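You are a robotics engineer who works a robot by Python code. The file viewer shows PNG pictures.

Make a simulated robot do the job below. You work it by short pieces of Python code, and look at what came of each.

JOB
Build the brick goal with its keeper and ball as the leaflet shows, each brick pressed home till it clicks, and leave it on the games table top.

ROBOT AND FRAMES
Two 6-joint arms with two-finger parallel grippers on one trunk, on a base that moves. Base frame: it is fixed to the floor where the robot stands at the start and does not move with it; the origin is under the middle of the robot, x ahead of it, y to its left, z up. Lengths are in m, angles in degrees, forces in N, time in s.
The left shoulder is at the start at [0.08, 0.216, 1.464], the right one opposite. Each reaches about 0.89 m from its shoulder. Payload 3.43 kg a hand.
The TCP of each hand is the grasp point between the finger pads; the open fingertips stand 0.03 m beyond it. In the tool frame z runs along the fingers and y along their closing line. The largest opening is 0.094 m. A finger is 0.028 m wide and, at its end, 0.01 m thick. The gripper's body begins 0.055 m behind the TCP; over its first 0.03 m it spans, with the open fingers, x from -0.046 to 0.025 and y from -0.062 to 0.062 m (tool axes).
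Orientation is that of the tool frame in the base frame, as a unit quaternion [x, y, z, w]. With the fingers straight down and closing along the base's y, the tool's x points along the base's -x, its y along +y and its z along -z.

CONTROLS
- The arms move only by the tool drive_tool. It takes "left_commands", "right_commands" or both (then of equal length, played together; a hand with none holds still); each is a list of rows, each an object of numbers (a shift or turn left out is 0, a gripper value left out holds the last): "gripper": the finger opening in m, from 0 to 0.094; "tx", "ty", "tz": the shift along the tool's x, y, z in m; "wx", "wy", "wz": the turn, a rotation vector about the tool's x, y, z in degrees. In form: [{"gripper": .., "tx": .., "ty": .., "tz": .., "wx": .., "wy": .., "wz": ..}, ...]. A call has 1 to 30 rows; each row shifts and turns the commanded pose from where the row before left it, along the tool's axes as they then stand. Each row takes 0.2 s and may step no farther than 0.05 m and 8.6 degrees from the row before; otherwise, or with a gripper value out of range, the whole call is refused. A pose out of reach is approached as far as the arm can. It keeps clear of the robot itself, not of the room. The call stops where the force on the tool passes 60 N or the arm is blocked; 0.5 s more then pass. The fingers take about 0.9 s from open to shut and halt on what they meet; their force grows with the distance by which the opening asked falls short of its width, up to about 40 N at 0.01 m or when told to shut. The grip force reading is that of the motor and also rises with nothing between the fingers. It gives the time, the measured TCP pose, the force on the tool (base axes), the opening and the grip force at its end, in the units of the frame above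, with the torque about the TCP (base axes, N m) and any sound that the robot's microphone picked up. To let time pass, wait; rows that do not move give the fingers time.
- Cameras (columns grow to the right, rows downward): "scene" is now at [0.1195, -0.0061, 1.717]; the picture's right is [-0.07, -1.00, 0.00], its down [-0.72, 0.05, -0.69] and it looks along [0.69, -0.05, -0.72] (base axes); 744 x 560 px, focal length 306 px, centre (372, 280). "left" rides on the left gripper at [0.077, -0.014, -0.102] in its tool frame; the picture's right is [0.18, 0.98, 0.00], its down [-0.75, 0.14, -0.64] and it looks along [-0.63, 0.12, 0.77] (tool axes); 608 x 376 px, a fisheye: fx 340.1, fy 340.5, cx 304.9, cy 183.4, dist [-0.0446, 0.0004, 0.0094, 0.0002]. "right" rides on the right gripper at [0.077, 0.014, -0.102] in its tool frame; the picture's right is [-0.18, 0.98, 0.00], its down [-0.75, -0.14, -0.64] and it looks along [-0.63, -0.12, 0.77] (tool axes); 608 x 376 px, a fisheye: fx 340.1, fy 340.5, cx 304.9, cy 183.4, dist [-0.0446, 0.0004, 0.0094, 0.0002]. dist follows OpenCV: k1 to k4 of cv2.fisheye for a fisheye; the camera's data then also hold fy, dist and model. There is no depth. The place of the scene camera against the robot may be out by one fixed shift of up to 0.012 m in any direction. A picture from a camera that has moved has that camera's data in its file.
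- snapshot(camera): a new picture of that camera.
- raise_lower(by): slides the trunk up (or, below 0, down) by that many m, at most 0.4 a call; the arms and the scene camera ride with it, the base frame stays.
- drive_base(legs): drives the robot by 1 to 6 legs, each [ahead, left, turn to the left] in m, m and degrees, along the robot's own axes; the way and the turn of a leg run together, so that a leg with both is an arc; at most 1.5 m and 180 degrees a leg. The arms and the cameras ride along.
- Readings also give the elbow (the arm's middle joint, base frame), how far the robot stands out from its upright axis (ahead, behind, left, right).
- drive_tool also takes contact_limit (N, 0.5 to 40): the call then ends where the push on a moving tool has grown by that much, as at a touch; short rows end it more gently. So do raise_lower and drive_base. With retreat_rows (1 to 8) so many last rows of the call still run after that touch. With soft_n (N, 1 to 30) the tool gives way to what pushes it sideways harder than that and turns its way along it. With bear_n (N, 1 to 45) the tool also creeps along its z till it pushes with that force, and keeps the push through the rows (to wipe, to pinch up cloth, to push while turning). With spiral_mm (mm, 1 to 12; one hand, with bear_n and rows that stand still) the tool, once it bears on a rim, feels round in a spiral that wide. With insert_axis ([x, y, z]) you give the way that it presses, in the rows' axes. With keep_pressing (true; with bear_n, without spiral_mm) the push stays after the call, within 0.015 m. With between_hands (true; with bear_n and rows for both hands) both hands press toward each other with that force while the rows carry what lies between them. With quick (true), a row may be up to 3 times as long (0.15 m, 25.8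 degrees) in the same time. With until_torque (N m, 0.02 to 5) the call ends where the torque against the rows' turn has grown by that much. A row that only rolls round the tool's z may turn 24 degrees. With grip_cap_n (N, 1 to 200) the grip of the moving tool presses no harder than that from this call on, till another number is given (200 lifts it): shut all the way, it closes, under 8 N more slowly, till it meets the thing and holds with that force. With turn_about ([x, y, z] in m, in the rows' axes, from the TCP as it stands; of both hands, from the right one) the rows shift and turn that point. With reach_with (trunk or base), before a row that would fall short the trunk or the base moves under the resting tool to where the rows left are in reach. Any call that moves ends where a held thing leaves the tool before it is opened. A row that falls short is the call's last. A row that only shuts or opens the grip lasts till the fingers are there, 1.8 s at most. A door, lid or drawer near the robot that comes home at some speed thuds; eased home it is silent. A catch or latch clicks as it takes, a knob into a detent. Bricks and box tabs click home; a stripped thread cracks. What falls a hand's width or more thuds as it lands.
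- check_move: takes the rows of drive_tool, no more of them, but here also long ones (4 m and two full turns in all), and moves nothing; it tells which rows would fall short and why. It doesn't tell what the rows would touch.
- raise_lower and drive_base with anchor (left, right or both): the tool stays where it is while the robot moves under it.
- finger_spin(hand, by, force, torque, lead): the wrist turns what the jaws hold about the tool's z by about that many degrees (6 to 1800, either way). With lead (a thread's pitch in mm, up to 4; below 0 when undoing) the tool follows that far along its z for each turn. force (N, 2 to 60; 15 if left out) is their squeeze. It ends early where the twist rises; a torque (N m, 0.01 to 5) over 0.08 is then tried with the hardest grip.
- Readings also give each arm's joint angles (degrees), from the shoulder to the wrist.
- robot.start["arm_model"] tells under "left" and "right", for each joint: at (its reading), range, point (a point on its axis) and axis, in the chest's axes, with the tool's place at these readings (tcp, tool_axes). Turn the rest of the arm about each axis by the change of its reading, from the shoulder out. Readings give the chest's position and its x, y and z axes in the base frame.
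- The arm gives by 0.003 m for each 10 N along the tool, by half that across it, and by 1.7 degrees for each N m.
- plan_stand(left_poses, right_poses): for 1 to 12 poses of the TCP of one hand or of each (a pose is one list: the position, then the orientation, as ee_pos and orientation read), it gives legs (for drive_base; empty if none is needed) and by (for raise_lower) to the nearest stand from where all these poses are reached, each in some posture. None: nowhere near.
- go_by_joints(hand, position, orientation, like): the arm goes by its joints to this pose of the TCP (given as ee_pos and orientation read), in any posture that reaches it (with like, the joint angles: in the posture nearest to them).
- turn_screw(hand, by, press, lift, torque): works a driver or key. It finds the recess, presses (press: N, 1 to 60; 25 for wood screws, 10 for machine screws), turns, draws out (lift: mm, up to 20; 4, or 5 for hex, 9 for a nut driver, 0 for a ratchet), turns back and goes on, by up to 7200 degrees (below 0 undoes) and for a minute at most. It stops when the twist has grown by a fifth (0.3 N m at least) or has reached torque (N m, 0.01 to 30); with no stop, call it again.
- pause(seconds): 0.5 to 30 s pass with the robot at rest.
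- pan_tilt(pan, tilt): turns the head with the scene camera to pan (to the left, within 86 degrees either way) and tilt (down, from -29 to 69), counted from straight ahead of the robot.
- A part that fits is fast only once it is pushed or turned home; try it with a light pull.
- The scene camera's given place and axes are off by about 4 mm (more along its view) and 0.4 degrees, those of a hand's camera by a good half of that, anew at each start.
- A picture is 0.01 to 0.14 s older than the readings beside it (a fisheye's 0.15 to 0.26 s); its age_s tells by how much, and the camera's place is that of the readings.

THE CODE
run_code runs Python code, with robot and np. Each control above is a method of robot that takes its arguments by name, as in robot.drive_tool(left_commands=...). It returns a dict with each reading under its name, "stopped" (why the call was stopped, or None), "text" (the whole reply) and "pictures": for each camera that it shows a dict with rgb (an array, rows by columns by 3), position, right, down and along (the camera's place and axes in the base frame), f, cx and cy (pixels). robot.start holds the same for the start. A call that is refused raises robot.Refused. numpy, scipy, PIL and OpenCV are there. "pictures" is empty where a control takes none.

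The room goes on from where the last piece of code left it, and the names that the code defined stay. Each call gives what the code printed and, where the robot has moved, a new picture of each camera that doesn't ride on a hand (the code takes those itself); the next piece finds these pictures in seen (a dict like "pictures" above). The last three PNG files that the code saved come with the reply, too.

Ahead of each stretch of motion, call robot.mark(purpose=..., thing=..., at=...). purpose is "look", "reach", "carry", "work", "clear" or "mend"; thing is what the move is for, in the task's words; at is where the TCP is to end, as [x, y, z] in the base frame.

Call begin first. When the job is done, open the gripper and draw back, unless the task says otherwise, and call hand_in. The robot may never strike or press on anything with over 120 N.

Request:
begin()

```text
The code runs in /workdir/runs/start0.
time: 0.0
left_ee_pos: [0.5088, 0.0455, 1.0261]
left_orientation: [0.001, 1.0, 0.0, 0.0]
left_contact_force: [0.4, 0.2, -0.5]
left_torque: [0.01, 0.0, -0.03]
left_finger_gap: 0.0938
left_gripper_force: 0.0
left_joint angles: [-21.6, 19.6, 0.0, 94.6, 0.0, -114.2, 21.6]
left_elbow: [0.2253, 0.1576, 1.1363]
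right_ee_pos: [0.3548, -0.3472, 0.9899]
right_orientation: [0.0, 1.0, 0.0, 0.001]
right_contact_force: [-0.6, -0.1, -0.5]
right_torque: [0.01, 0.03, -0.04]
right_finger_gap: 0.094
right_gripper_force: 0.1
right_joint angles: [25.6, -6.0, 0.0, 120.1, 0.0, -114.0, -25.5]
right_elbow: [0.0808, -0.2144, 1.1003]
trunk travel left (down, up): [-0.795, 0.045]
robot x, y, heading: [-0.0004, 0.0023, -0.2]
stands out: [0.56, 0.332, 0.306, 0.409]
chest position: [0.0019, 0.0012, 1.4635]
chest axes: [[1.0, 0.0, -0.0002], [0.0, 1.0, 0.0001], [0.0002, -0.0001, 1.0]]
head pan, tilt: [-3.8, 46.4]
at 0 s; pictures: scene
```

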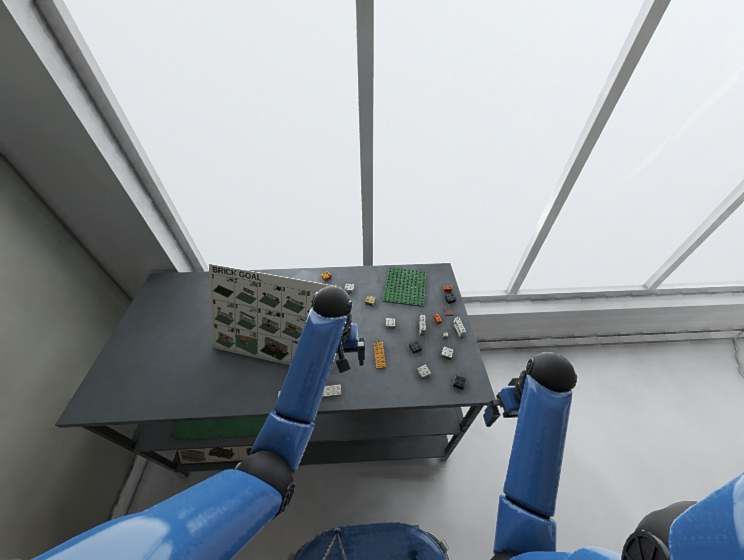

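```python
import numpy as np, cv2, os
from PIL import Image
print(robot.start.keys())
print(robot.start['arm_model'])
for k,v in robot.start['pictures']['scene'].items():
    if k!='rgb': print(k,v)
def save(a,name,s=1,box=None):
    im=Image.fromarray(a)
    if box: im=im.crop(box)
    if s!=1: im=im.resize((int(im.width*s),int(im.height*s)),Image.LANCZOS)
    im.save(name)
sc=robot.start['pictures']['scene']
save(sc['rgb'],'sc.png',4,(190,240,510,440))
L=robot.snapshot(camera='left'); R=robot.snapshot(camera='right')
print(L.keys())
print(L['text'])
save(L['pictures']['left']['rgb'],'l.png',2)
save(R['pictures']['right']['rgb'],'r.png',2)
for k,v in L['pictures']['left'].items():
    if k!='rgb': print(k,v)
```

```text
dict_keys(['stopped', 'text', 'time', 'left_ee_pos', 'left_orientation', 'left_contact_force', 'left_torque', 'left_finger_gap', 'left_gripper_force', 'left_joint angles', 'left_elbow', 'right_ee_pos', 'right_orientation', 'right_contact_force', 'right_torque', 'right_finger_gap', 'right_gripper_force', 'right_joint angles', 'right_elbow', 'trunk travel left (down, up)', 'robot x, y, heading', 'stands out', 'chest position', 'chest axes', 'head pan, tilt', 'pictures', 'arm_model'])
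{'left': {'at': [-21.6, 19.61, 0.0, 94.61, 0.0, -114.21, 21.6], 'range': [[-107.0, 107.0], [-66.0, 124.0], [0.0, 0.0], [2.0, 147.0], [-164.0, 164.0], [-115.0, 115.0], [-172.0, 172.0]], 'point': [[0.0797, 0.2157, 0.1021], [0.0797, 0.2157, 0.0002], [0.1137, 0.2023, -0.1022], [0.2253, 0.1581, -0.3288], [0.3256, 0.1184, -0.3208], [0.5087, 0.0459, -0.2322], [0.5087, 0.0459, -0.3022]], 'axis': [[-0.0002, 0.0001, 1.0], [-0.3681, -0.9298, 0.0], [0.0, 0.0, 0.0], [-0.3681, -0.9298, 0.0], [-0.8479, 0.3357, -0.4104], [-0.3681, -0.9298, -0.0001], [-0.0003, 0.0, 1.0]], 'slides': [False, False, False, False, False, False, False], 'tcp': [0.5087, 0.0459, -0.4372], 'tool_axes': [[-1.0, 0.0, -0.0003], [0.0, 1.0, 0.0], [0.0003, 0.0, -1.0]]}, 'right': {'at': [25.59, -6.03, 0.0, 120.12, 0.05, -114.02, -25.47], 'range': [[-107.0, 107.0], [-66.0, 124.0], [0.0, 0.0], [2.0, 147.0], [-164.0, 164.0], [-115.0, 115.0], [-172.0, 172.0]], 'point': [[0.0797, -0.2155, 0.1021], [0.0797, -0.2155, 0.0002], [0.0694, -0.2106, -0.1079], [0.0786, -0.215, -0.3641], [0.1759, -0.2616, -0.3564], [0.3537, -0.3468, -0.2682], [0.3538, -0.3468, -0.3382]], 'axis': [[0.0002, -0.0001, -1.0], [-0.432, -0.9019, 0.0], [0.0, 0.0, 0.0], [-0.432, -0.9019, 0.0], [0.8233, -0.3943, 0.4083], [-0.4317, -0.902, -0.0008], [0.0016, 0.0001, -1.0]], 'slides': [False, False, False, False, False, False, False], 'tcp': [0.354, -0.3467, -0.4732], 'tool_axes': [[-1.0, 0.0019, -0.0016], [0.0019, 1.0, 0.0001], [0.0016, 0.0001, -1.0]]}}
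position [ 0.1195 -0.0061  1.717 ]
right [-0.0667 -0.9978  0.    ]
down [-0.7225  0.0483 -0.6897]
along [ 0.6882 -0.046  -0.7241]
f 306.2
cx 372.0
cy 280.0
age_s 0.041
dict_keys(['stopped', 'text', 'taken', 'pictures'])
taken
position [0.4332 0.0318 1.128 ]
right [-1.852e-01  9.827e-01  3.000e-04]
down [0.7537 0.1418 0.6417]
along [ 0.6307  0.119  -0.7668]
f 340.1
cx 304.9
cy 183.4
fy 340.5
dist [-0.0446  0.0004  0.0094  0.0002]
model fisheye
age_s 0.205
at 0 s; pictures: sc.png, l.png, r.png
```

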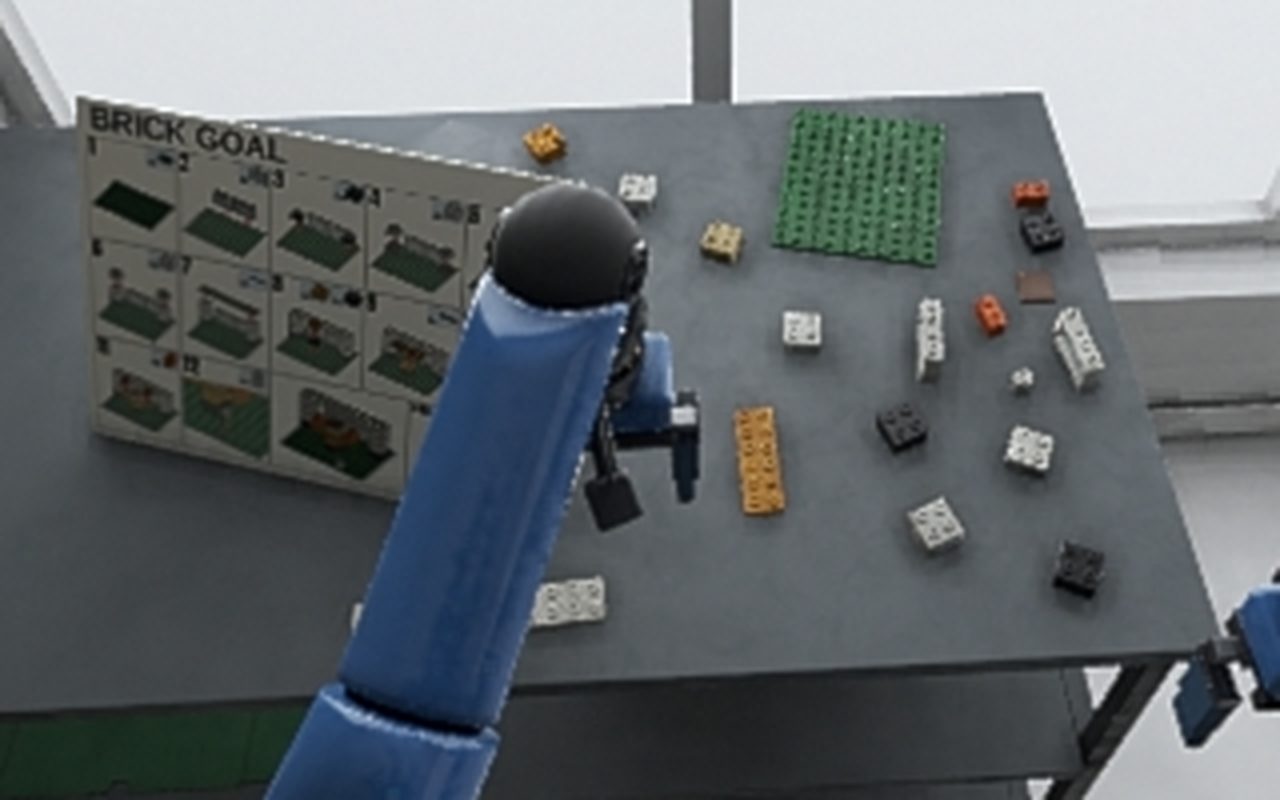

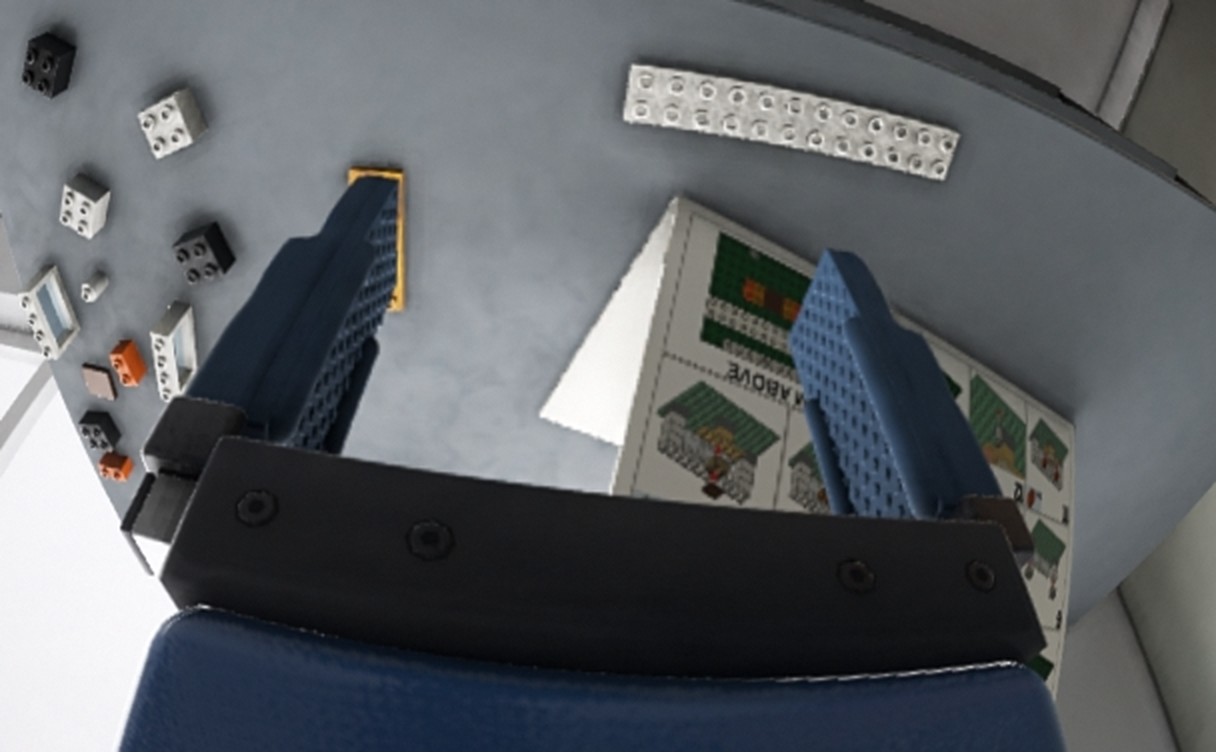

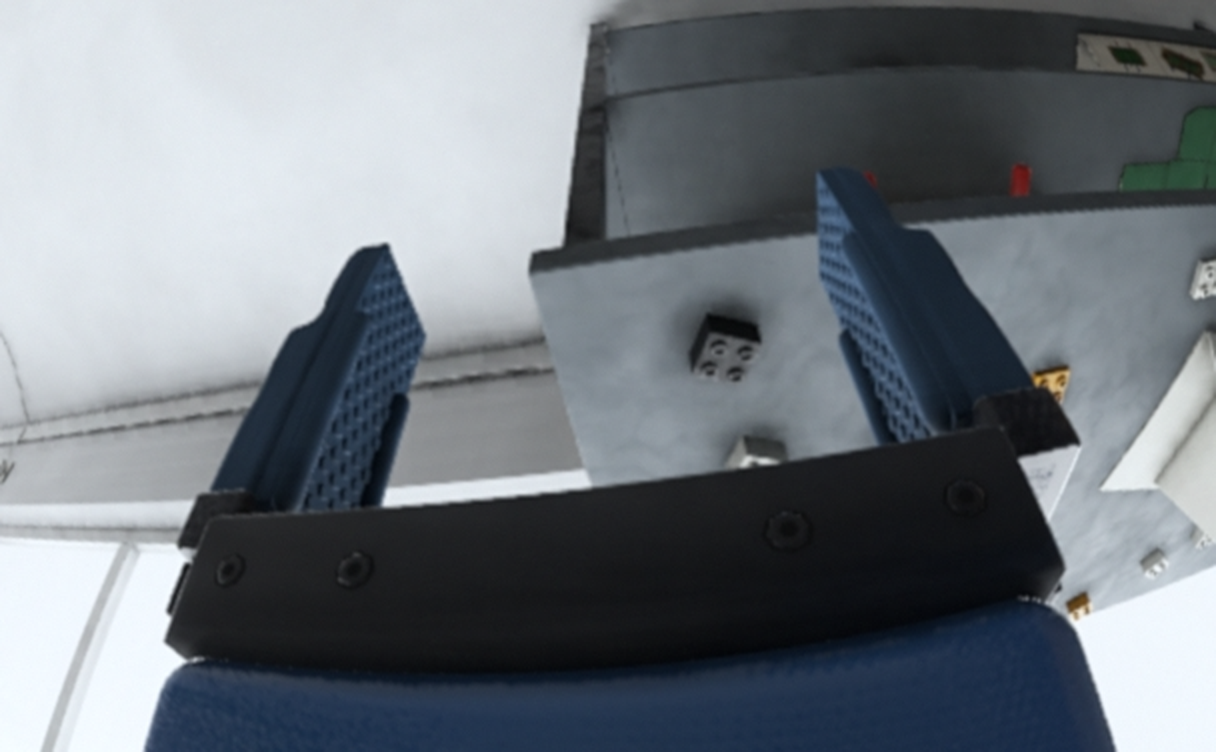

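```python
from scipy.spatial.transform import Rotation as Rot
def ray(p,u,v):
    if p.get('model')=='fisheye':
        K=np.array([[p['f'],0,p['cx']],[0,p['fy'],p['cy']],[0,0,1.]])
        x,y=(u-p['cx'])/p['f'],(v-p['cy'])/p['fy']
        td=np.hypot(x,y); k=p['dist']; t=td
        for _ in range(20):
            t2=t*t
            t-= (t*(1+k[0]*t2+k[1]*t2**2+k[2]*t2**3+k[3]*t2**4)-td)/(1+3*k[0]*t2+5*k[1]*t2**2+7*k[2]*t2**3+9*k[3]*t2**4)
        s=np.sin(t)/td if td>1e-9 else 1
        c=np.array([x*s,y*s,np.cos(t)])
    else:
        c=np.array([(u-p['cx'])/p['f'],(v-p['cy'])/p['f'],1.]); c/=np.linalg.norm(c)
    M=np.array([p['right'],p['down'],p['along']]).T
    d=M@c
    return np.array(p['position'],float), d/np.linalg.norm(d)
def proj(p,X):
    X=np.atleast_2d(np.asarray(X,float))
    M=np.array([p['right'],p['down'],p['along']])
    c=(X-np.array(p['position']))@M.T
    if p.get('model')=='fisheye':
        r=np.hypot(c[:,0],c[:,1]); t=np.arctan2(r,c[:,2]); k=p['dist']; t2=t*t
        td=t*(1+k[0]*t2+k[1]*t2**2+k[2]*t2**3+k[3]*t2**4)
        s=td/np.maximum(r,1e-12)
        return np.stack([p['cx']+p['f']*c[:,0]*s,p['cy']+p['fy']*c[:,1]*s],1)
    return np.stack([p['cx']+p['f']*c[:,0]/c[:,2],p['cy']+p['f']*c[:,1]/c[:,2]],1)
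def onz(p,u,v,z):
    o,d=ray(p,u,v); return o+d*(z-o[2])/d[2]
def tri(obs):
    A=np.zeros((3,3));b=np.zeros(3)
    for p,u,v in obs:
        o,d=ray(p,u,v); P=np.eye(3)-np.outer(d,d); A+=P; b+=P@o
    X=np.linalg.solve(A,b)
    return X,[np.round(proj(p,X)[0]-[u,v],1) for p,u,v in obs]
np.set_printoptions(precision=4,suppress=True,linewidth=150)
l0=L['pictures']['left']; r0=R['pictures']['right']
def S(x,y): return (sc,190+x/4-0.375,240+y/4-0.375)
def H(p,x,y): return (p,x/2-0.25,y/2-0.25)
print('black', tri([S(1080,562),H(l0,40,66),H(r0,728,360)]))
print('white', tri([S(935,517),H(l0,165,127)]))
print('blk2', tri([S(902,422),H(l0,198,260)]))
print('12plate corner', tri([S(604,577),H(l0,625,119)]),tri([S(607,615),H(l0,631,64)]))
print('table corner', tri([S(1225,655),H(r0,531,268)]))
print('leaflet LB', tri([S(92,433),H(l0,1074,422)]))
print('orange', tri([S(783,512),H(l0,350,170)]))
```

```text
black (array([ 0.5299, -0.3112,  0.8006]), [array([0.7, 2.2]), array([1.1, 1.8]), array([0.6, 4. ])])
white (array([ 0.5709, -0.1998,  0.8134]), [array([-0.1,  1.6]), array([-1.2,  4.2])])
blk2 (array([ 0.664 , -0.1907,  0.8064]), [array([0.3, 1.2]), array([0.1, 3.2])])
12plate corner (array([0.5244, 0.0573, 0.8543]), [array([0.7, 0. ]), array([2.3, 0.7])]) (array([0.5044, 0.0565, 0.8345]), [array([ 0.7, -0. ]), array([2.2, 0.5])])
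table corner (array([ 0.4728, -0.4168,  0.7564]), [array([-0.4,  0.5]), array([-0.9,  1.4])])
leaflet LB (array([0.7151, 0.5118, 0.7774]), [array([-0.4,  1.8]), array([-1.2,  3.3])])
orange (array([ 0.5899, -0.0806,  0.8074]), [array([-0. ,  0.6]), array([-0.5,  1.6])])
at 0 s; pictures: none, as the robot has not moved
```

```python
zt=0.772
RB=onz(*H(l0,678,197),zt); LB=onz(*H(l0,1074,422),zt); print(RB,LB,np.linalg.norm(RB-LB))
print('back right',onz(*H(l0,541,415),zt))
print('LB sc',onz(*S(92,433),zt), onz(*S(390,497),zt))
# table corners
for q in [(1225,655),(1043,93)]: print(onz(*S(*q),zt))
for q in [(57,423),(152,271)]: print(onz(sc,*q,zt))
# top-left: in the vertical plane through LB perpendicular to bottom edge
e=(RB-LB)/np.linalg.norm(RB-LB)
LBs=onz(*S(92,433),zt)
o,d=ray(*S(78,97)); t=((LBs-o)@e)/(d@e); TL=o+t*d; print('TL',TL,e)
for n,q in dict(g1=(795,110),g2=(945,123),g3=(937,266),g4=(773,246)).items(): print(n,onz(*S(*q),zt+0.005))
for q in [(631,64),(625,119),(960,133),(946,180)]: print(onz(*H(l0,*q),zt+0.006))
save(l0['rgb'][::-1,::-1].copy(),'l.png',4,(50,100,350,300))
```

```text
[0.5929 0.1018 0.772 ] [0.7116 0.5161 0.772 ] 0.43100575061782587
back right [0.7799 0.0458 0.772 ]
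LB sc [0.7259 0.5155 0.772 ] [0.6461 0.2462 0.772 ]
[ 0.4686 -0.4118  0.772 ]
[ 1.1004 -0.4253  0.772 ]
[0.4983 0.8999 0.772 ]
[1.1364 0.8928 0.772 ]
TL [0.8757 0.4726 1.0343] [-0.2755 -0.9613  0.    ]
g1 [ 1.0864 -0.1432  0.777 ]
g2 [ 1.0552 -0.3046  0.777 ]
g3 [ 0.8582 -0.2593  0.777 ]
g4 [ 0.8942 -0.1012  0.777 ]
[0.518  0.0588 0.778 ]
[0.5495 0.0618 0.778 ]
[0.506  0.2555 0.778 ]
[0.5378 0.259  0.778 ]
at 0 s; pictures: l.png
```

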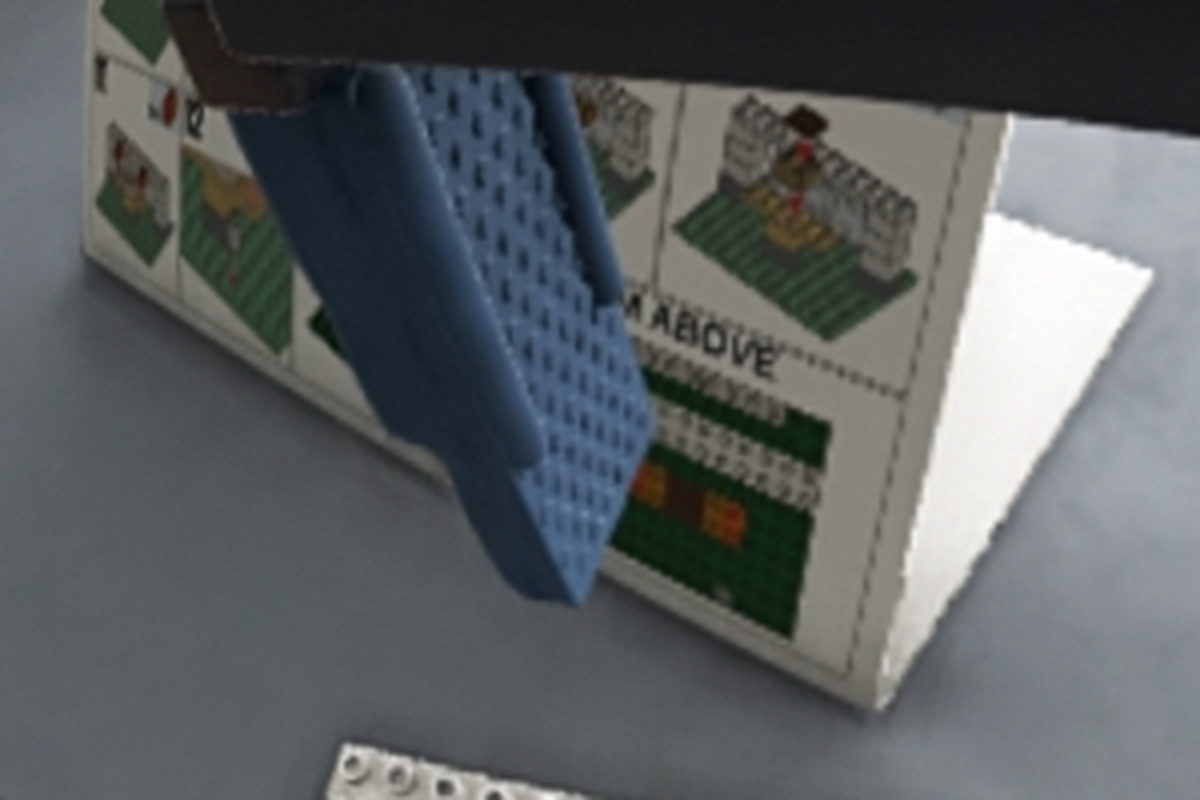

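```python
from scipy.spatial.transform import Slerp
ST={'last':robot.start}
def upd(r):
    if 'left_ee_pos' in r: ST['last']=r
    return r
def pose(h):
    r=ST['last']; return np.array(r[h+'_ee_pos'],float), Rot.from_quat(r[h+'_orientation'])
def rows_from(p0,R0,poses,grips=None):
    rows=[];p,R=p0,R0
    for i,(q,Q) in enumerate(poses):
        t=R.inv().apply(q-p); w=np.degrees((R.inv()*Q).as_rotvec())
        row=dict(tx=float(t[0]),ty=float(t[1]),tz=float(t[2]),wx=float(w[0]),wy=float(w[1]),wz=float(w[2]))
        if grips is not None and grips[i] is not None: row['gripper']=float(grips[i])
        rows.append(row); p,R=q,Q
    return rows
def path(p0,R0,wps,vmax=0.04,wmax=7.5,blend=0.03,n=None):
    # wps: list of (pos,Rot); polyline with rounded corners, eased at both ends
    P=[np.array(p0,float)]+[np.array(w[0],float) for w in wps]; RR=[R0]+[w[1] for w in wps]
    c=[max(np.linalg.norm(P[i+1]-P[i])/vmax,np.degrees((RR[i].inv()*RR[i+1]).magnitude())/wmax,1e-3) for i in range(len(wps))]
    s=np.r_[0,np.cumsum(c)]; T=s[-1]
    sl=Slerp(s,Rot.concatenate(RR)); P=np.array(P)
    def at(x):
        x=np.clip(x,0,T); return np.array([np.interp(x,s,P[:,k]) for k in range(3)])
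    N=n or int(np.ceil(T+1.0))
    v=np.ones(N); 
    if N>=3: v[0]=v[-1]=0.5
    xs=np.cumsum(v)/v.sum()*T
    out=[]
    for x in xs:
        b=min(blend/vmax,x,T-x)
        q=np.mean([at(x+b*k) for k in np.linspace(-1,1,9)],0) if b>1e-6 else at(x)
        out.append((q,sl(min(x,T))))
    return out
def mk(h,wps,grip=None,grip_at=0,**kw):
    p0,R0=pose(h); ps=path(p0,R0,wps,**kw)
    g=[None]*len(ps)
    if grip is not None: g[min(grip_at,len(ps)-1)]=grip
    return rows_from(p0,R0,ps,g)
def brief(r,h):
    p,R=pose(h)
    print('t',r['time'],'stopped',r['stopped'],h,'pos',p,'eul',np.round((R*Rot.from_quat([0,1,0,0]).inv()).as_euler('xyz',degrees=True),2),'F',r[h+'_contact_force'],'T',r[h+'_torque'],'gap',r[h+'_finger_gap'],r[h+'_gripper_force'],'q',r[h+'_joint angles'])
    for ln in r['text'].split('\n'):
        k=ln.split(':')[0]
        if k not in r and ln.strip(): print('  >',ln)
    for k in r:
        if k not in robot.start: print('  +',k,r[k])
def run(h,rows,**kw):
    r=upd(robot.drive_tool(**{h+'_commands':rows},**kw)); brief(r,h); return r
def snap(c):
    return robot.snapshot(camera=c)['pictures'][c]
CAM={'left':(np.array([0.077,-0.014,-0.102]),None),'right':(np.array([0.077,0.014,-0.102]),None)}
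for h,p in (('left',l0),('right',r0)):
    pp,RR=pose(h)
    CAM[h]=(RR.inv().apply(np.array(p['position'])-pp), RR.inv().as_matrix()@np.array([p['right'],p['down'],p['along']]).T)
print(CAM)
def camat(h,p,R):
    c=dict(l0 if h=='left' else r0); c.pop('rgb'); M=R.as_matrix()@CAM[h][1]
    c.update(position=p+R.apply(CAM[h][0]),right=M[:,0],down=M[:,1],along=M[:,2]); return c
up=TL-LBs; Hh=np.linalg.norm(up); up/=Hh; nrm=np.cross(e,up); print(Hh,up,nrm)
def leafpose(a,b,dist,extra=0):
    # a: m from left edge, b: m up from bottom; point seen at picture row ~115
    X=LB+a*e+b*up
    Rt=Rot.from_rotvec(e*np.radians(extra))
    n2=Rt.apply(nrm); u2=Rt.apply(up)
    C=X+dist*n2
    ang=np.radians(11.5)
    al=-n2*np.cos(ang)+u2*np.sin(ang); ri=-e; dn=np.cross(al,ri)
    M=np.array([ri,dn,al]).T
    R=Rot.from_matrix(M@CAM['left'][1].T)
    return C-R.apply(CAM['left'][0]),R
for a,b in [(0.30,0.20),(0.12,0.20),(0.12,0.08),(0.30,0.08)]:
    p,R=leafpose(a,b,0.215); print(p,R.as_matrix()[:,2],(p+R.apply([0,0,0.03])-LB)@nrm)
    print(robot.check_move(left_commands=mk('left',[(p,R)]))['text'])
```

```text
{'left': (array([ 0.0756, -0.0139, -0.1019]), array([[ 0.1872, -0.7534, -0.6305],
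       [ 0.9823,  0.1433,  0.1203],
       [-0.0003, -0.6417,  0.7668]])), 'right': (array([ 0.0774,  0.0152, -0.1019]), array([[-0.1856, -0.7543, -0.6298],
       [ 0.9827, -0.1426, -0.1187],
       [-0.0002, -0.641 ,  0.7677]]))}
0.3050288480336816 [ 0.4909 -0.1407  0.8598] [-0.8265  0.2369  0.5107]
[0.6629 0.2174 1.0057] [ 0.4931 -0.1416 -0.8584] 0.06243044282596221
every row is in reach
[0.7125 0.3904 1.0057] [ 0.4931 -0.1416 -0.8584] 0.06243044282596221
every row is in reach
[0.6536 0.4073 0.9025] [ 0.4931 -0.1416 -0.8584] 0.06243044282596222
every row is in reach
[0.604  0.2343 0.9025] [ 0.4931 -0.1416 -0.8584] 0.06243044282596223
every row is in reach
at 0 s; pictures: scene
```

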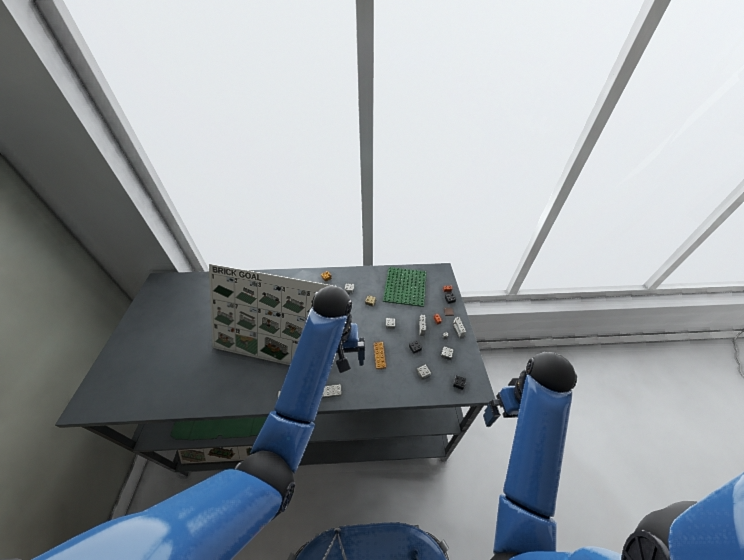

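```python
p,R=leafpose(0.30,0.185,0.225,15); print(p,R.as_matrix()[:,2],(p+R.apply([0,0,0.03])-LB)@nrm,(p+R.apply([-0.046,0,-0.055])-LB)@nrm)
rows=mk('left',[(p,R)],grip=0.004)
print(robot.check_move(left_commands=rows)['text'])
robot.mark(purpose='look',thing='leaflet',at=[float(x) for x in p])
r=run('left',rows)
lf1=snap('left')
def leafrect(pic,a0=0,a1=0.43,b0=0,b1=0.305,s=3500):
    A,B=np.meshgrid(np.arange(a0,a1,1/s),np.arange(b1,b0,-1/s))
    X=LB+A[...,None]*e+B[...,None]*up
    uv=proj(pic,X.reshape(-1,3)).reshape(A.shape+(2,)).astype(np.float32)
    return cv2.remap(pic['rgb'],uv[...,0],uv[...,1],cv2.INTER_CUBIC)
save(lf1['rgb'][::-1,::-1].copy(),'l.png',2.5)
save(leafrect(lf1),'rect.png')
```

```text
[0.6331 0.2259 0.9762] [ 0.6899 -0.198  -0.6963] 0.07120001169946952 0.1433884125268591
every row is in reach
t 2.5 stopped None left pos [0.6354 0.2298 0.9753] eul [ 10.93 -44.81 -31.14] F [-0.2, -1.0, 0.9] T [-0.05, 0.02, 0.01] gap 0.0032 0.0 q [7.3, 9.7, 0.0, 87.9, 20.0, -55.9, -38.9]
  + left joints allow a turn about the tool's z of [130.0, -210.0]
at 2 s; pictures: scene, l.png, rect.png
```

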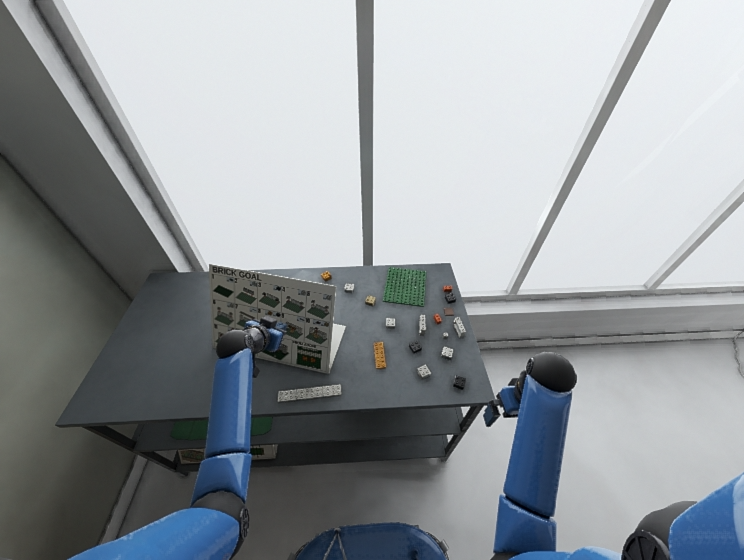

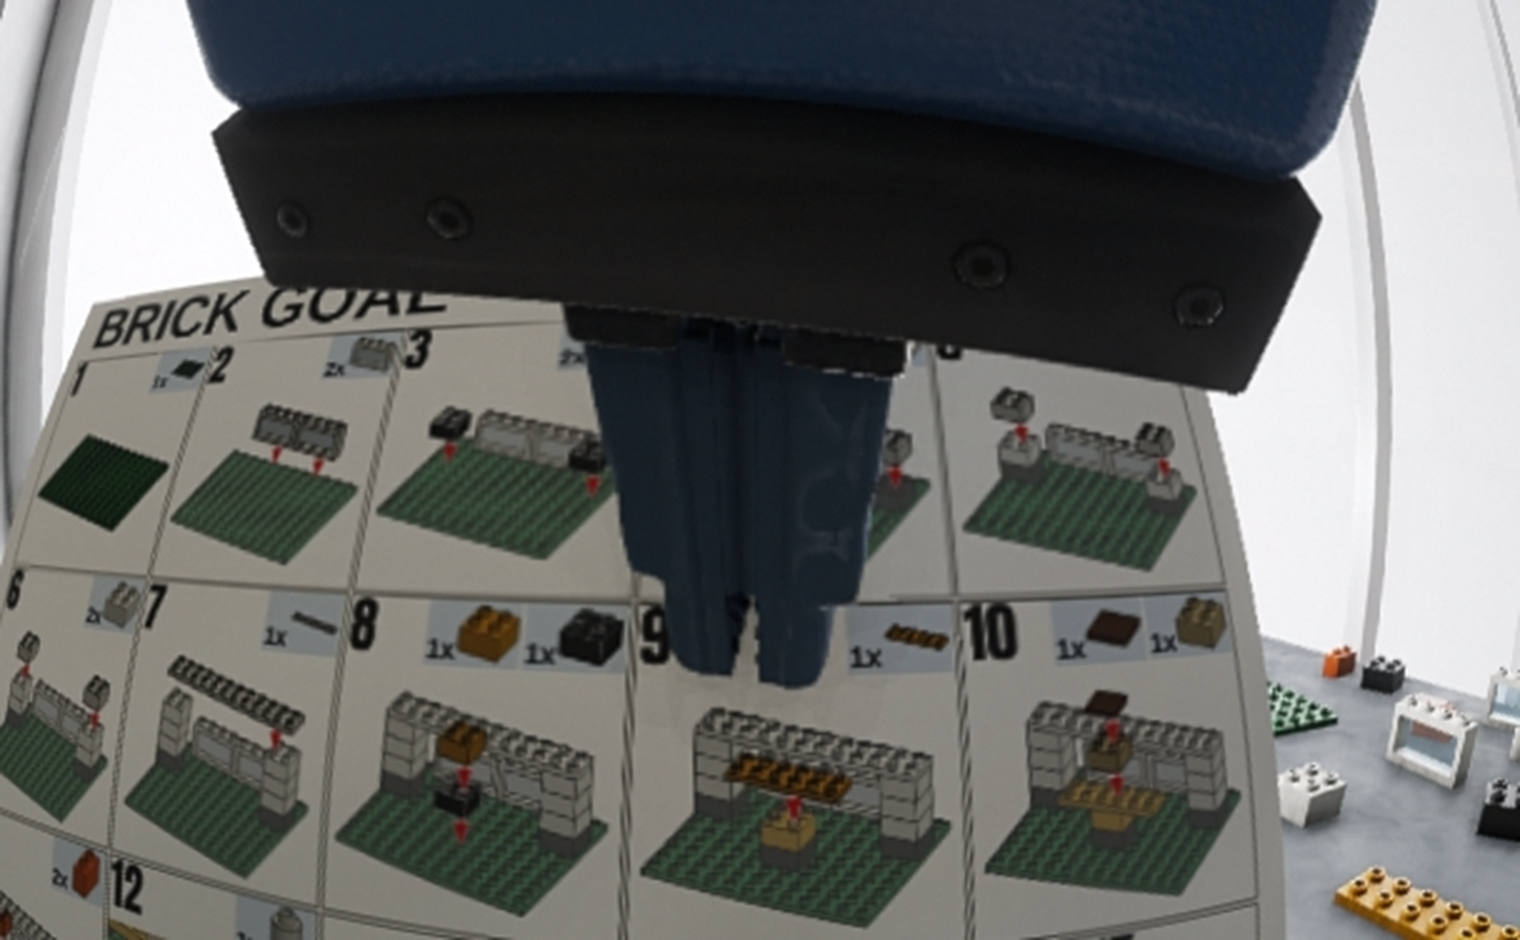

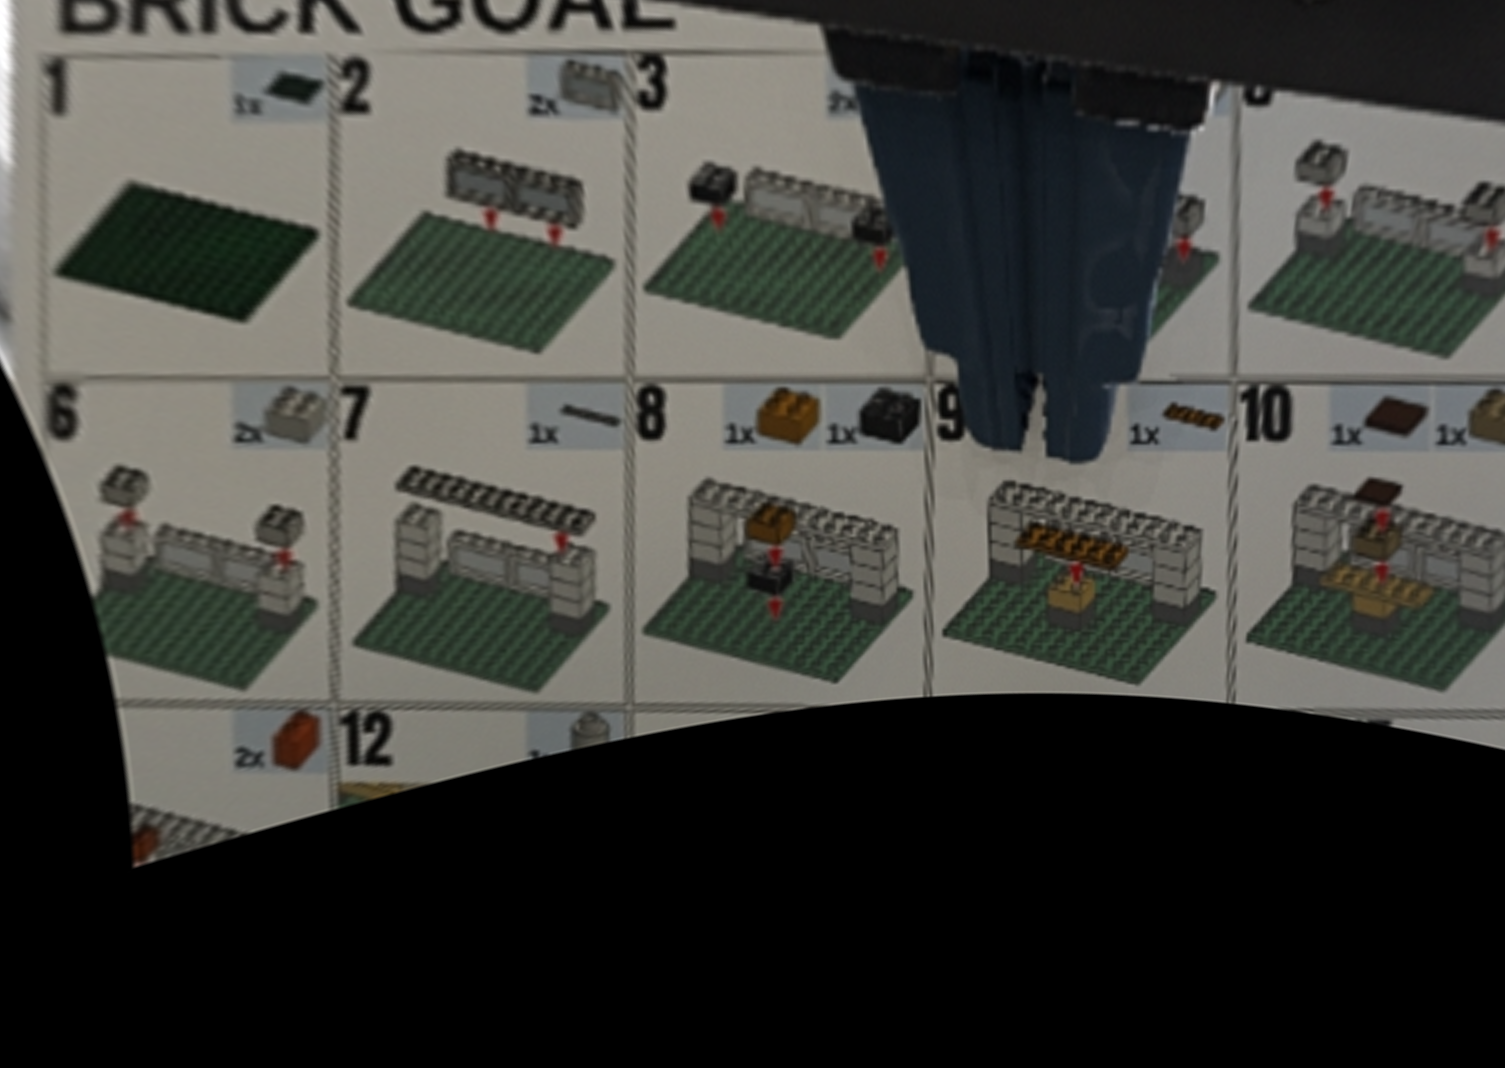

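```python
# row convention check
p0=np.array(robot.start['left_ee_pos']);R0=Rot.from_quat(robot.start['left_orientation'])
for f in (0,0.5,1):
    q,Q=p0.copy(),R0
    for w in rows:
        rv=np.radians([w['wx'],w['wy'],w['wz']])
        q=q+(Q*Rot.from_rotvec(rv*f)).apply([w['tx'],w['ty'],w['tz']]); Q=Q*Rot.from_rotvec(rv)
    print(f,q,np.degrees((Q.inv()*pose('left')[1]).as_rotvec()))
print(r['text'])
p,R=leafpose(0.16,0.115,0.21,13); print(p,(p+R.apply([0,0,0.03])-LB)@nrm)
rows=mk('left',[(p,R)])
print(robot.check_move(left_commands=rows)['text'])
robot.mark(purpose='look',thing='leaflet',at=[float(x) for x in p])
r=run('left',rows)
lf2=snap('left')
save(lf2['rgb'][::-1,::-1].copy(),'l.png',2.5)
save(leafrect(lf2,0,0.33,0,0.2,5000),'rect.png')
```

```text
0 [0.6331 0.2259 0.9762] [-0.1368  0.0455 -0.0984]
0.5 [0.64   0.2225 0.9818] [-0.1368  0.0455 -0.0984]
1 [0.6464 0.2189 0.9878] [-0.1368  0.0455 -0.0984]
time: 2.5
left_ee_pos: [0.6354, 0.2298, 0.9753]
left_orientation: [0.212, 0.896, -0.017, 0.389]
left_contact_force: [-0.2, -1.0, 0.9]
left_torque: [-0.05, 0.02, 0.01]
left_finger_gap: 0.0032
left_gripper_force: 0.0
left_joint angles: [7.3, 9.7, 0.0, 87.9, 20.0, -55.9, -38.9]
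left_elbow: [0.1758, 0.2272, 1.1148]
right_ee_pos: [0.3549, -0.3474, 0.9896]
right_orientation: [0.0, 1.0, 0.0, 0.001]
right_contact_force: [0.0, 0.3, -0.4]
right_torque: [-0.01, 0.01, 0.0]
right_finger_gap: 0.094
right_gripper_force: 0.1
right_joint angles: [25.6, -6.0, 0.0, 120.0, 0.0, -114.0, -25.5]
right_elbow: [0.0808, -0.2144, 1.1003]
left joints allow a turn about the tool's z of: [130.0, -210.0]
trunk travel left (down, up): [-0.795, 0.045]
robot x, y, heading: [-0.0004, 0.0023, -0.2]
stands out: [0.668, 0.332, 0.323, 0.409]
chest position: [0.0017, 0.001, 1.4635]
chest axes: [[1.0, 0.0, -0.0001], [0.0, 1.0, 0.0002], [0.0001, -0.0002, 1.0]]
head pan, tilt: [-3.8, 46.4]
[0.6527 0.366  0.9145] 0.0570341365321337
every row is in reach
t 4.1 stopped None left pos [0.6504 0.3624 0.9173] eul [ 10.1  -43.18 -30.97] F [-0.5, 0.8, -0.4] T [-0.01, 0.02, -0.02] gap 0.0032 0.0 q [23.2, 20.3, 0.0, 63.1, 34.3, -52.0, -64.0]
  + left joints allow a turn about the tool's z of [110.0, -230.0]
at 4 s; pictures: scene, l.png, rect.png
```

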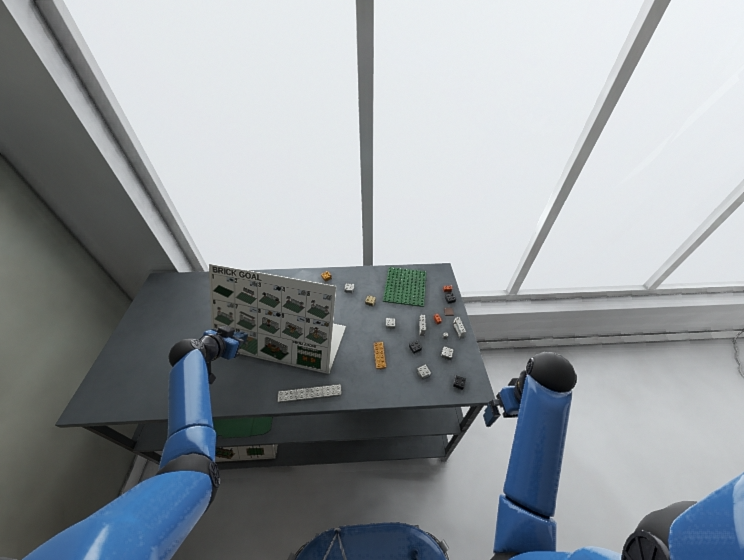

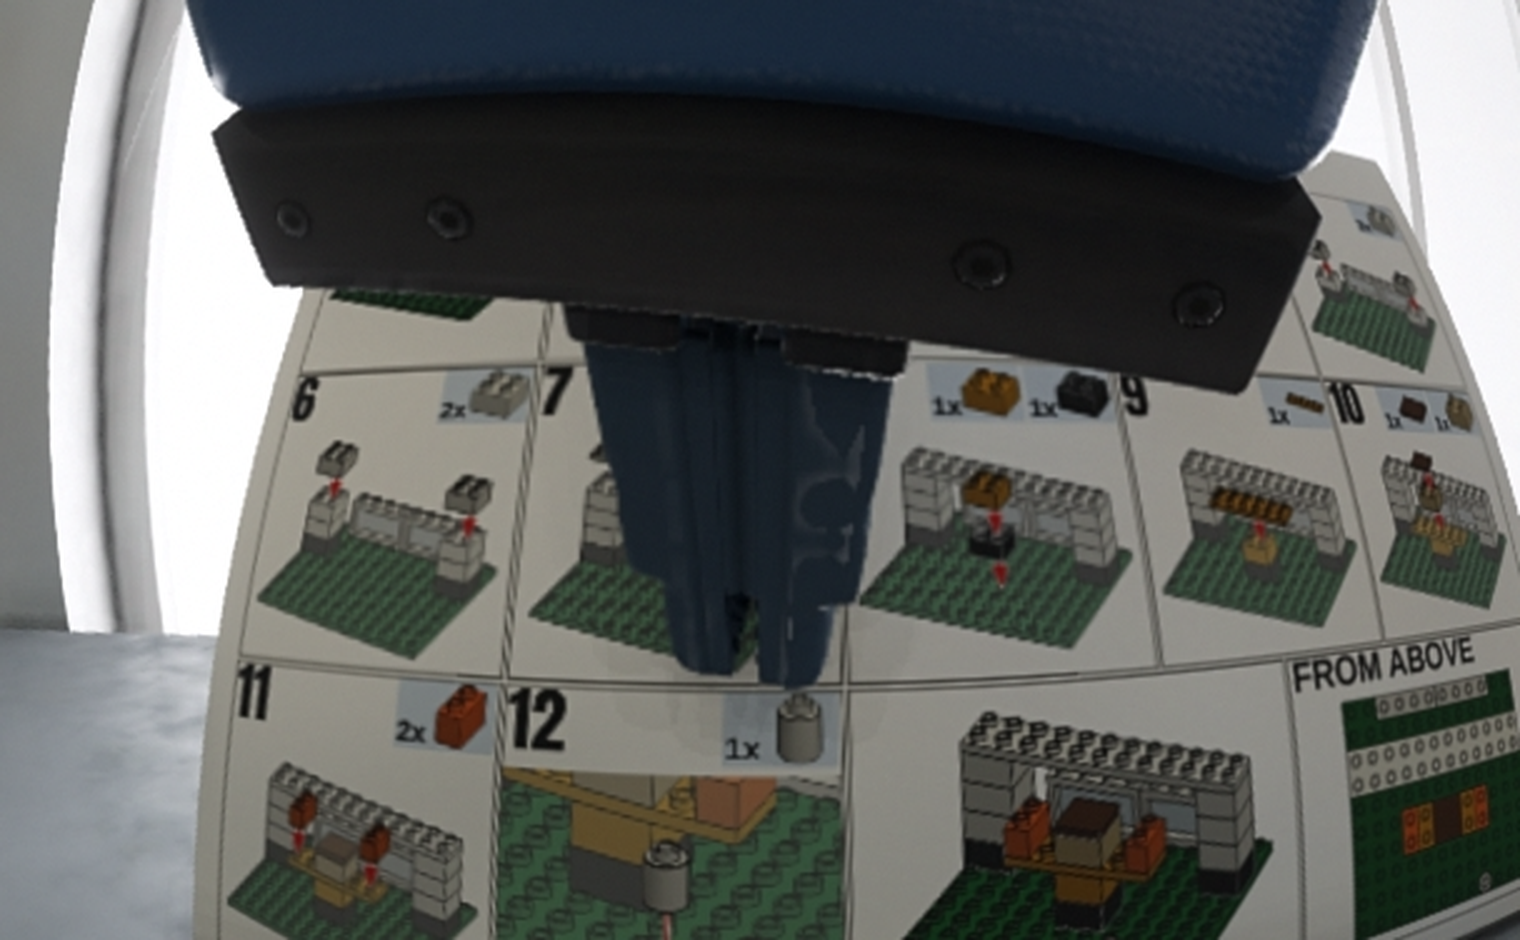

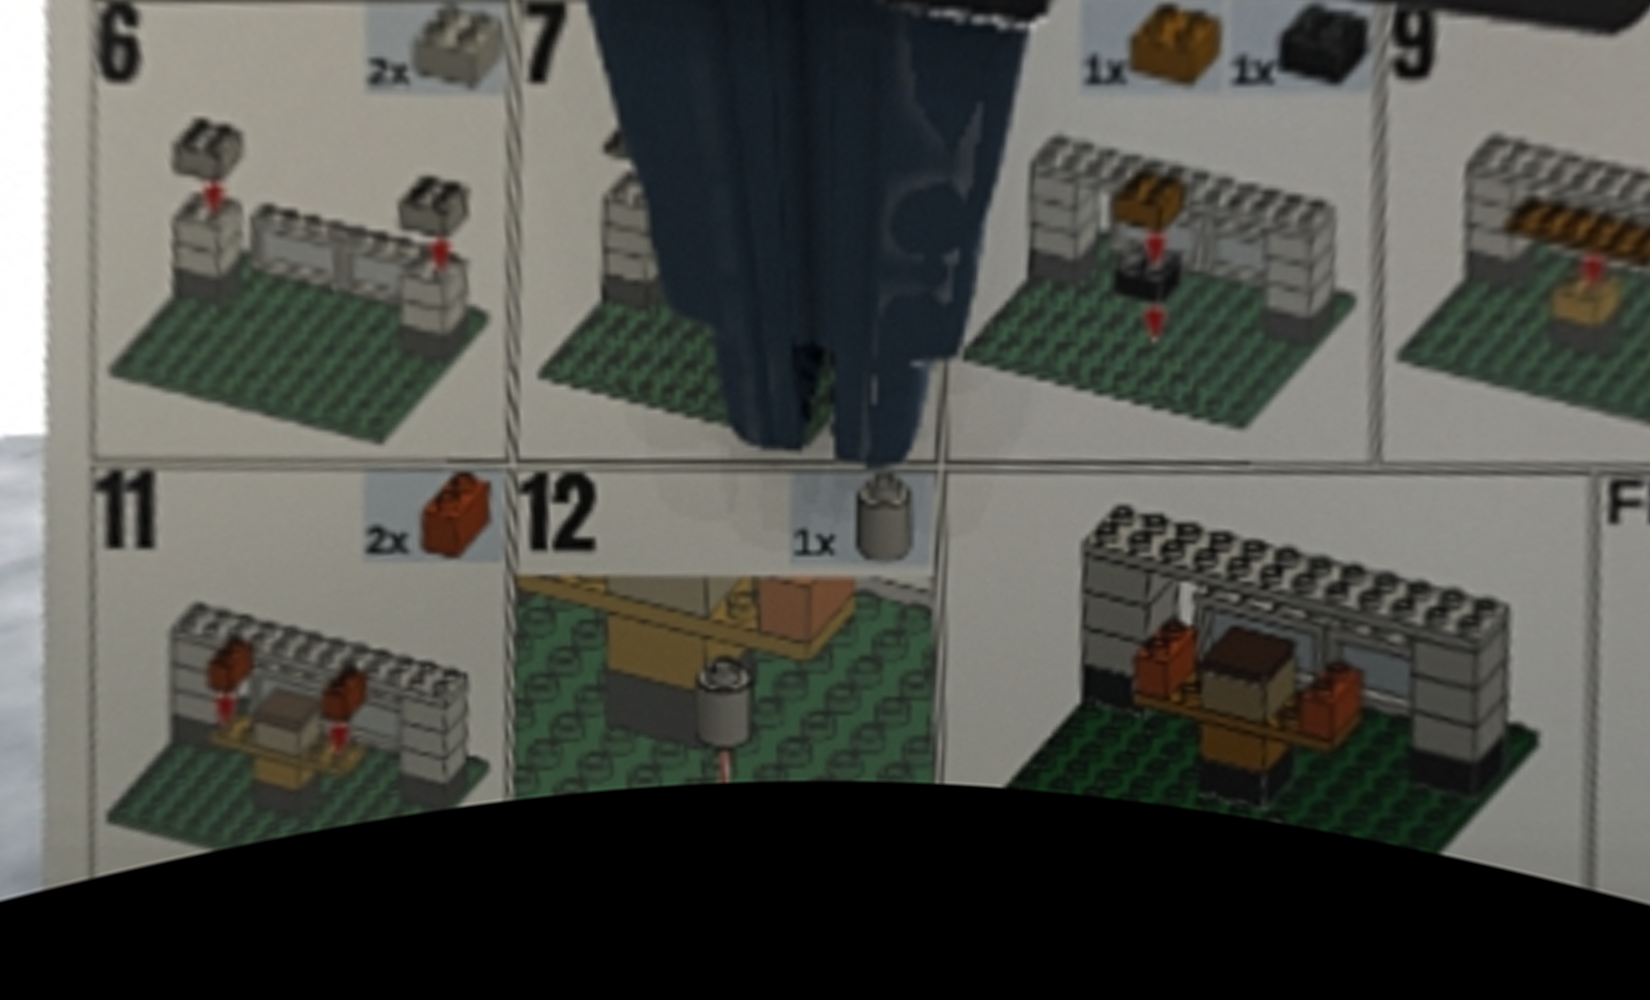

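```python
def tcp_of(h,pic):
    M=np.array([pic['right'],pic['down'],pic['along']]).T
    R=Rot.from_matrix(M@CAM[h][1].T); return np.array(pic['position'])-R.apply(CAM[h][0]),R
print(tcp_of('left',lf1)[0],tcp_of('left',lf2)[0])
p,R=leafpose(0.365,0.088,0.2,8); print(p,(p+R.apply([0,0,0.03])-LB)@nrm,(p+R.apply([-0.046,0,-0.055])-LB)@nrm)
rows=mk('left',[(p,R)])
print(robot.check_move(left_commands=rows)['text'])
robot.mark(purpose='look',thing='leaflet',at=[float(x) for x in p])
r=run('left',rows)
lf3=snap('left'); print(tcp_of('left',lf3)[0])
save(lf3['rgb'][::-1,::-1].copy(),'l.png',2.5)
def bright(a,g=0.65): return (255*(a/255.)**g).astype(np.uint8)
save(bright(leafrect(lf3,0.2,0.45,0,0.125,6500)),'rect.png')
```

```text
[0.6344 0.2275 0.9742] [0.6495 0.3606 0.916 ]
[0.5957 0.169  0.8937] 0.04763432699780031 0.11152303885753122
every row is in reach
t 5.9 stopped None left pos [0.5951 0.1708 0.8908] eul [  8.77 -37.96 -29.62] F [0.1, 0.2, -0.3] T [0.04, 0.0, 0.02] gap 0.0032 0.1 q [-1.7, 6.4, 0.0, 80.3, 11.4, -49.2, -29.4]
  + left joints allow a turn about the tool's z of [140.0, -200.0]
[0.5948 0.1701 0.891 ]
at 6 s; pictures: scene, l.png, rect.png
```

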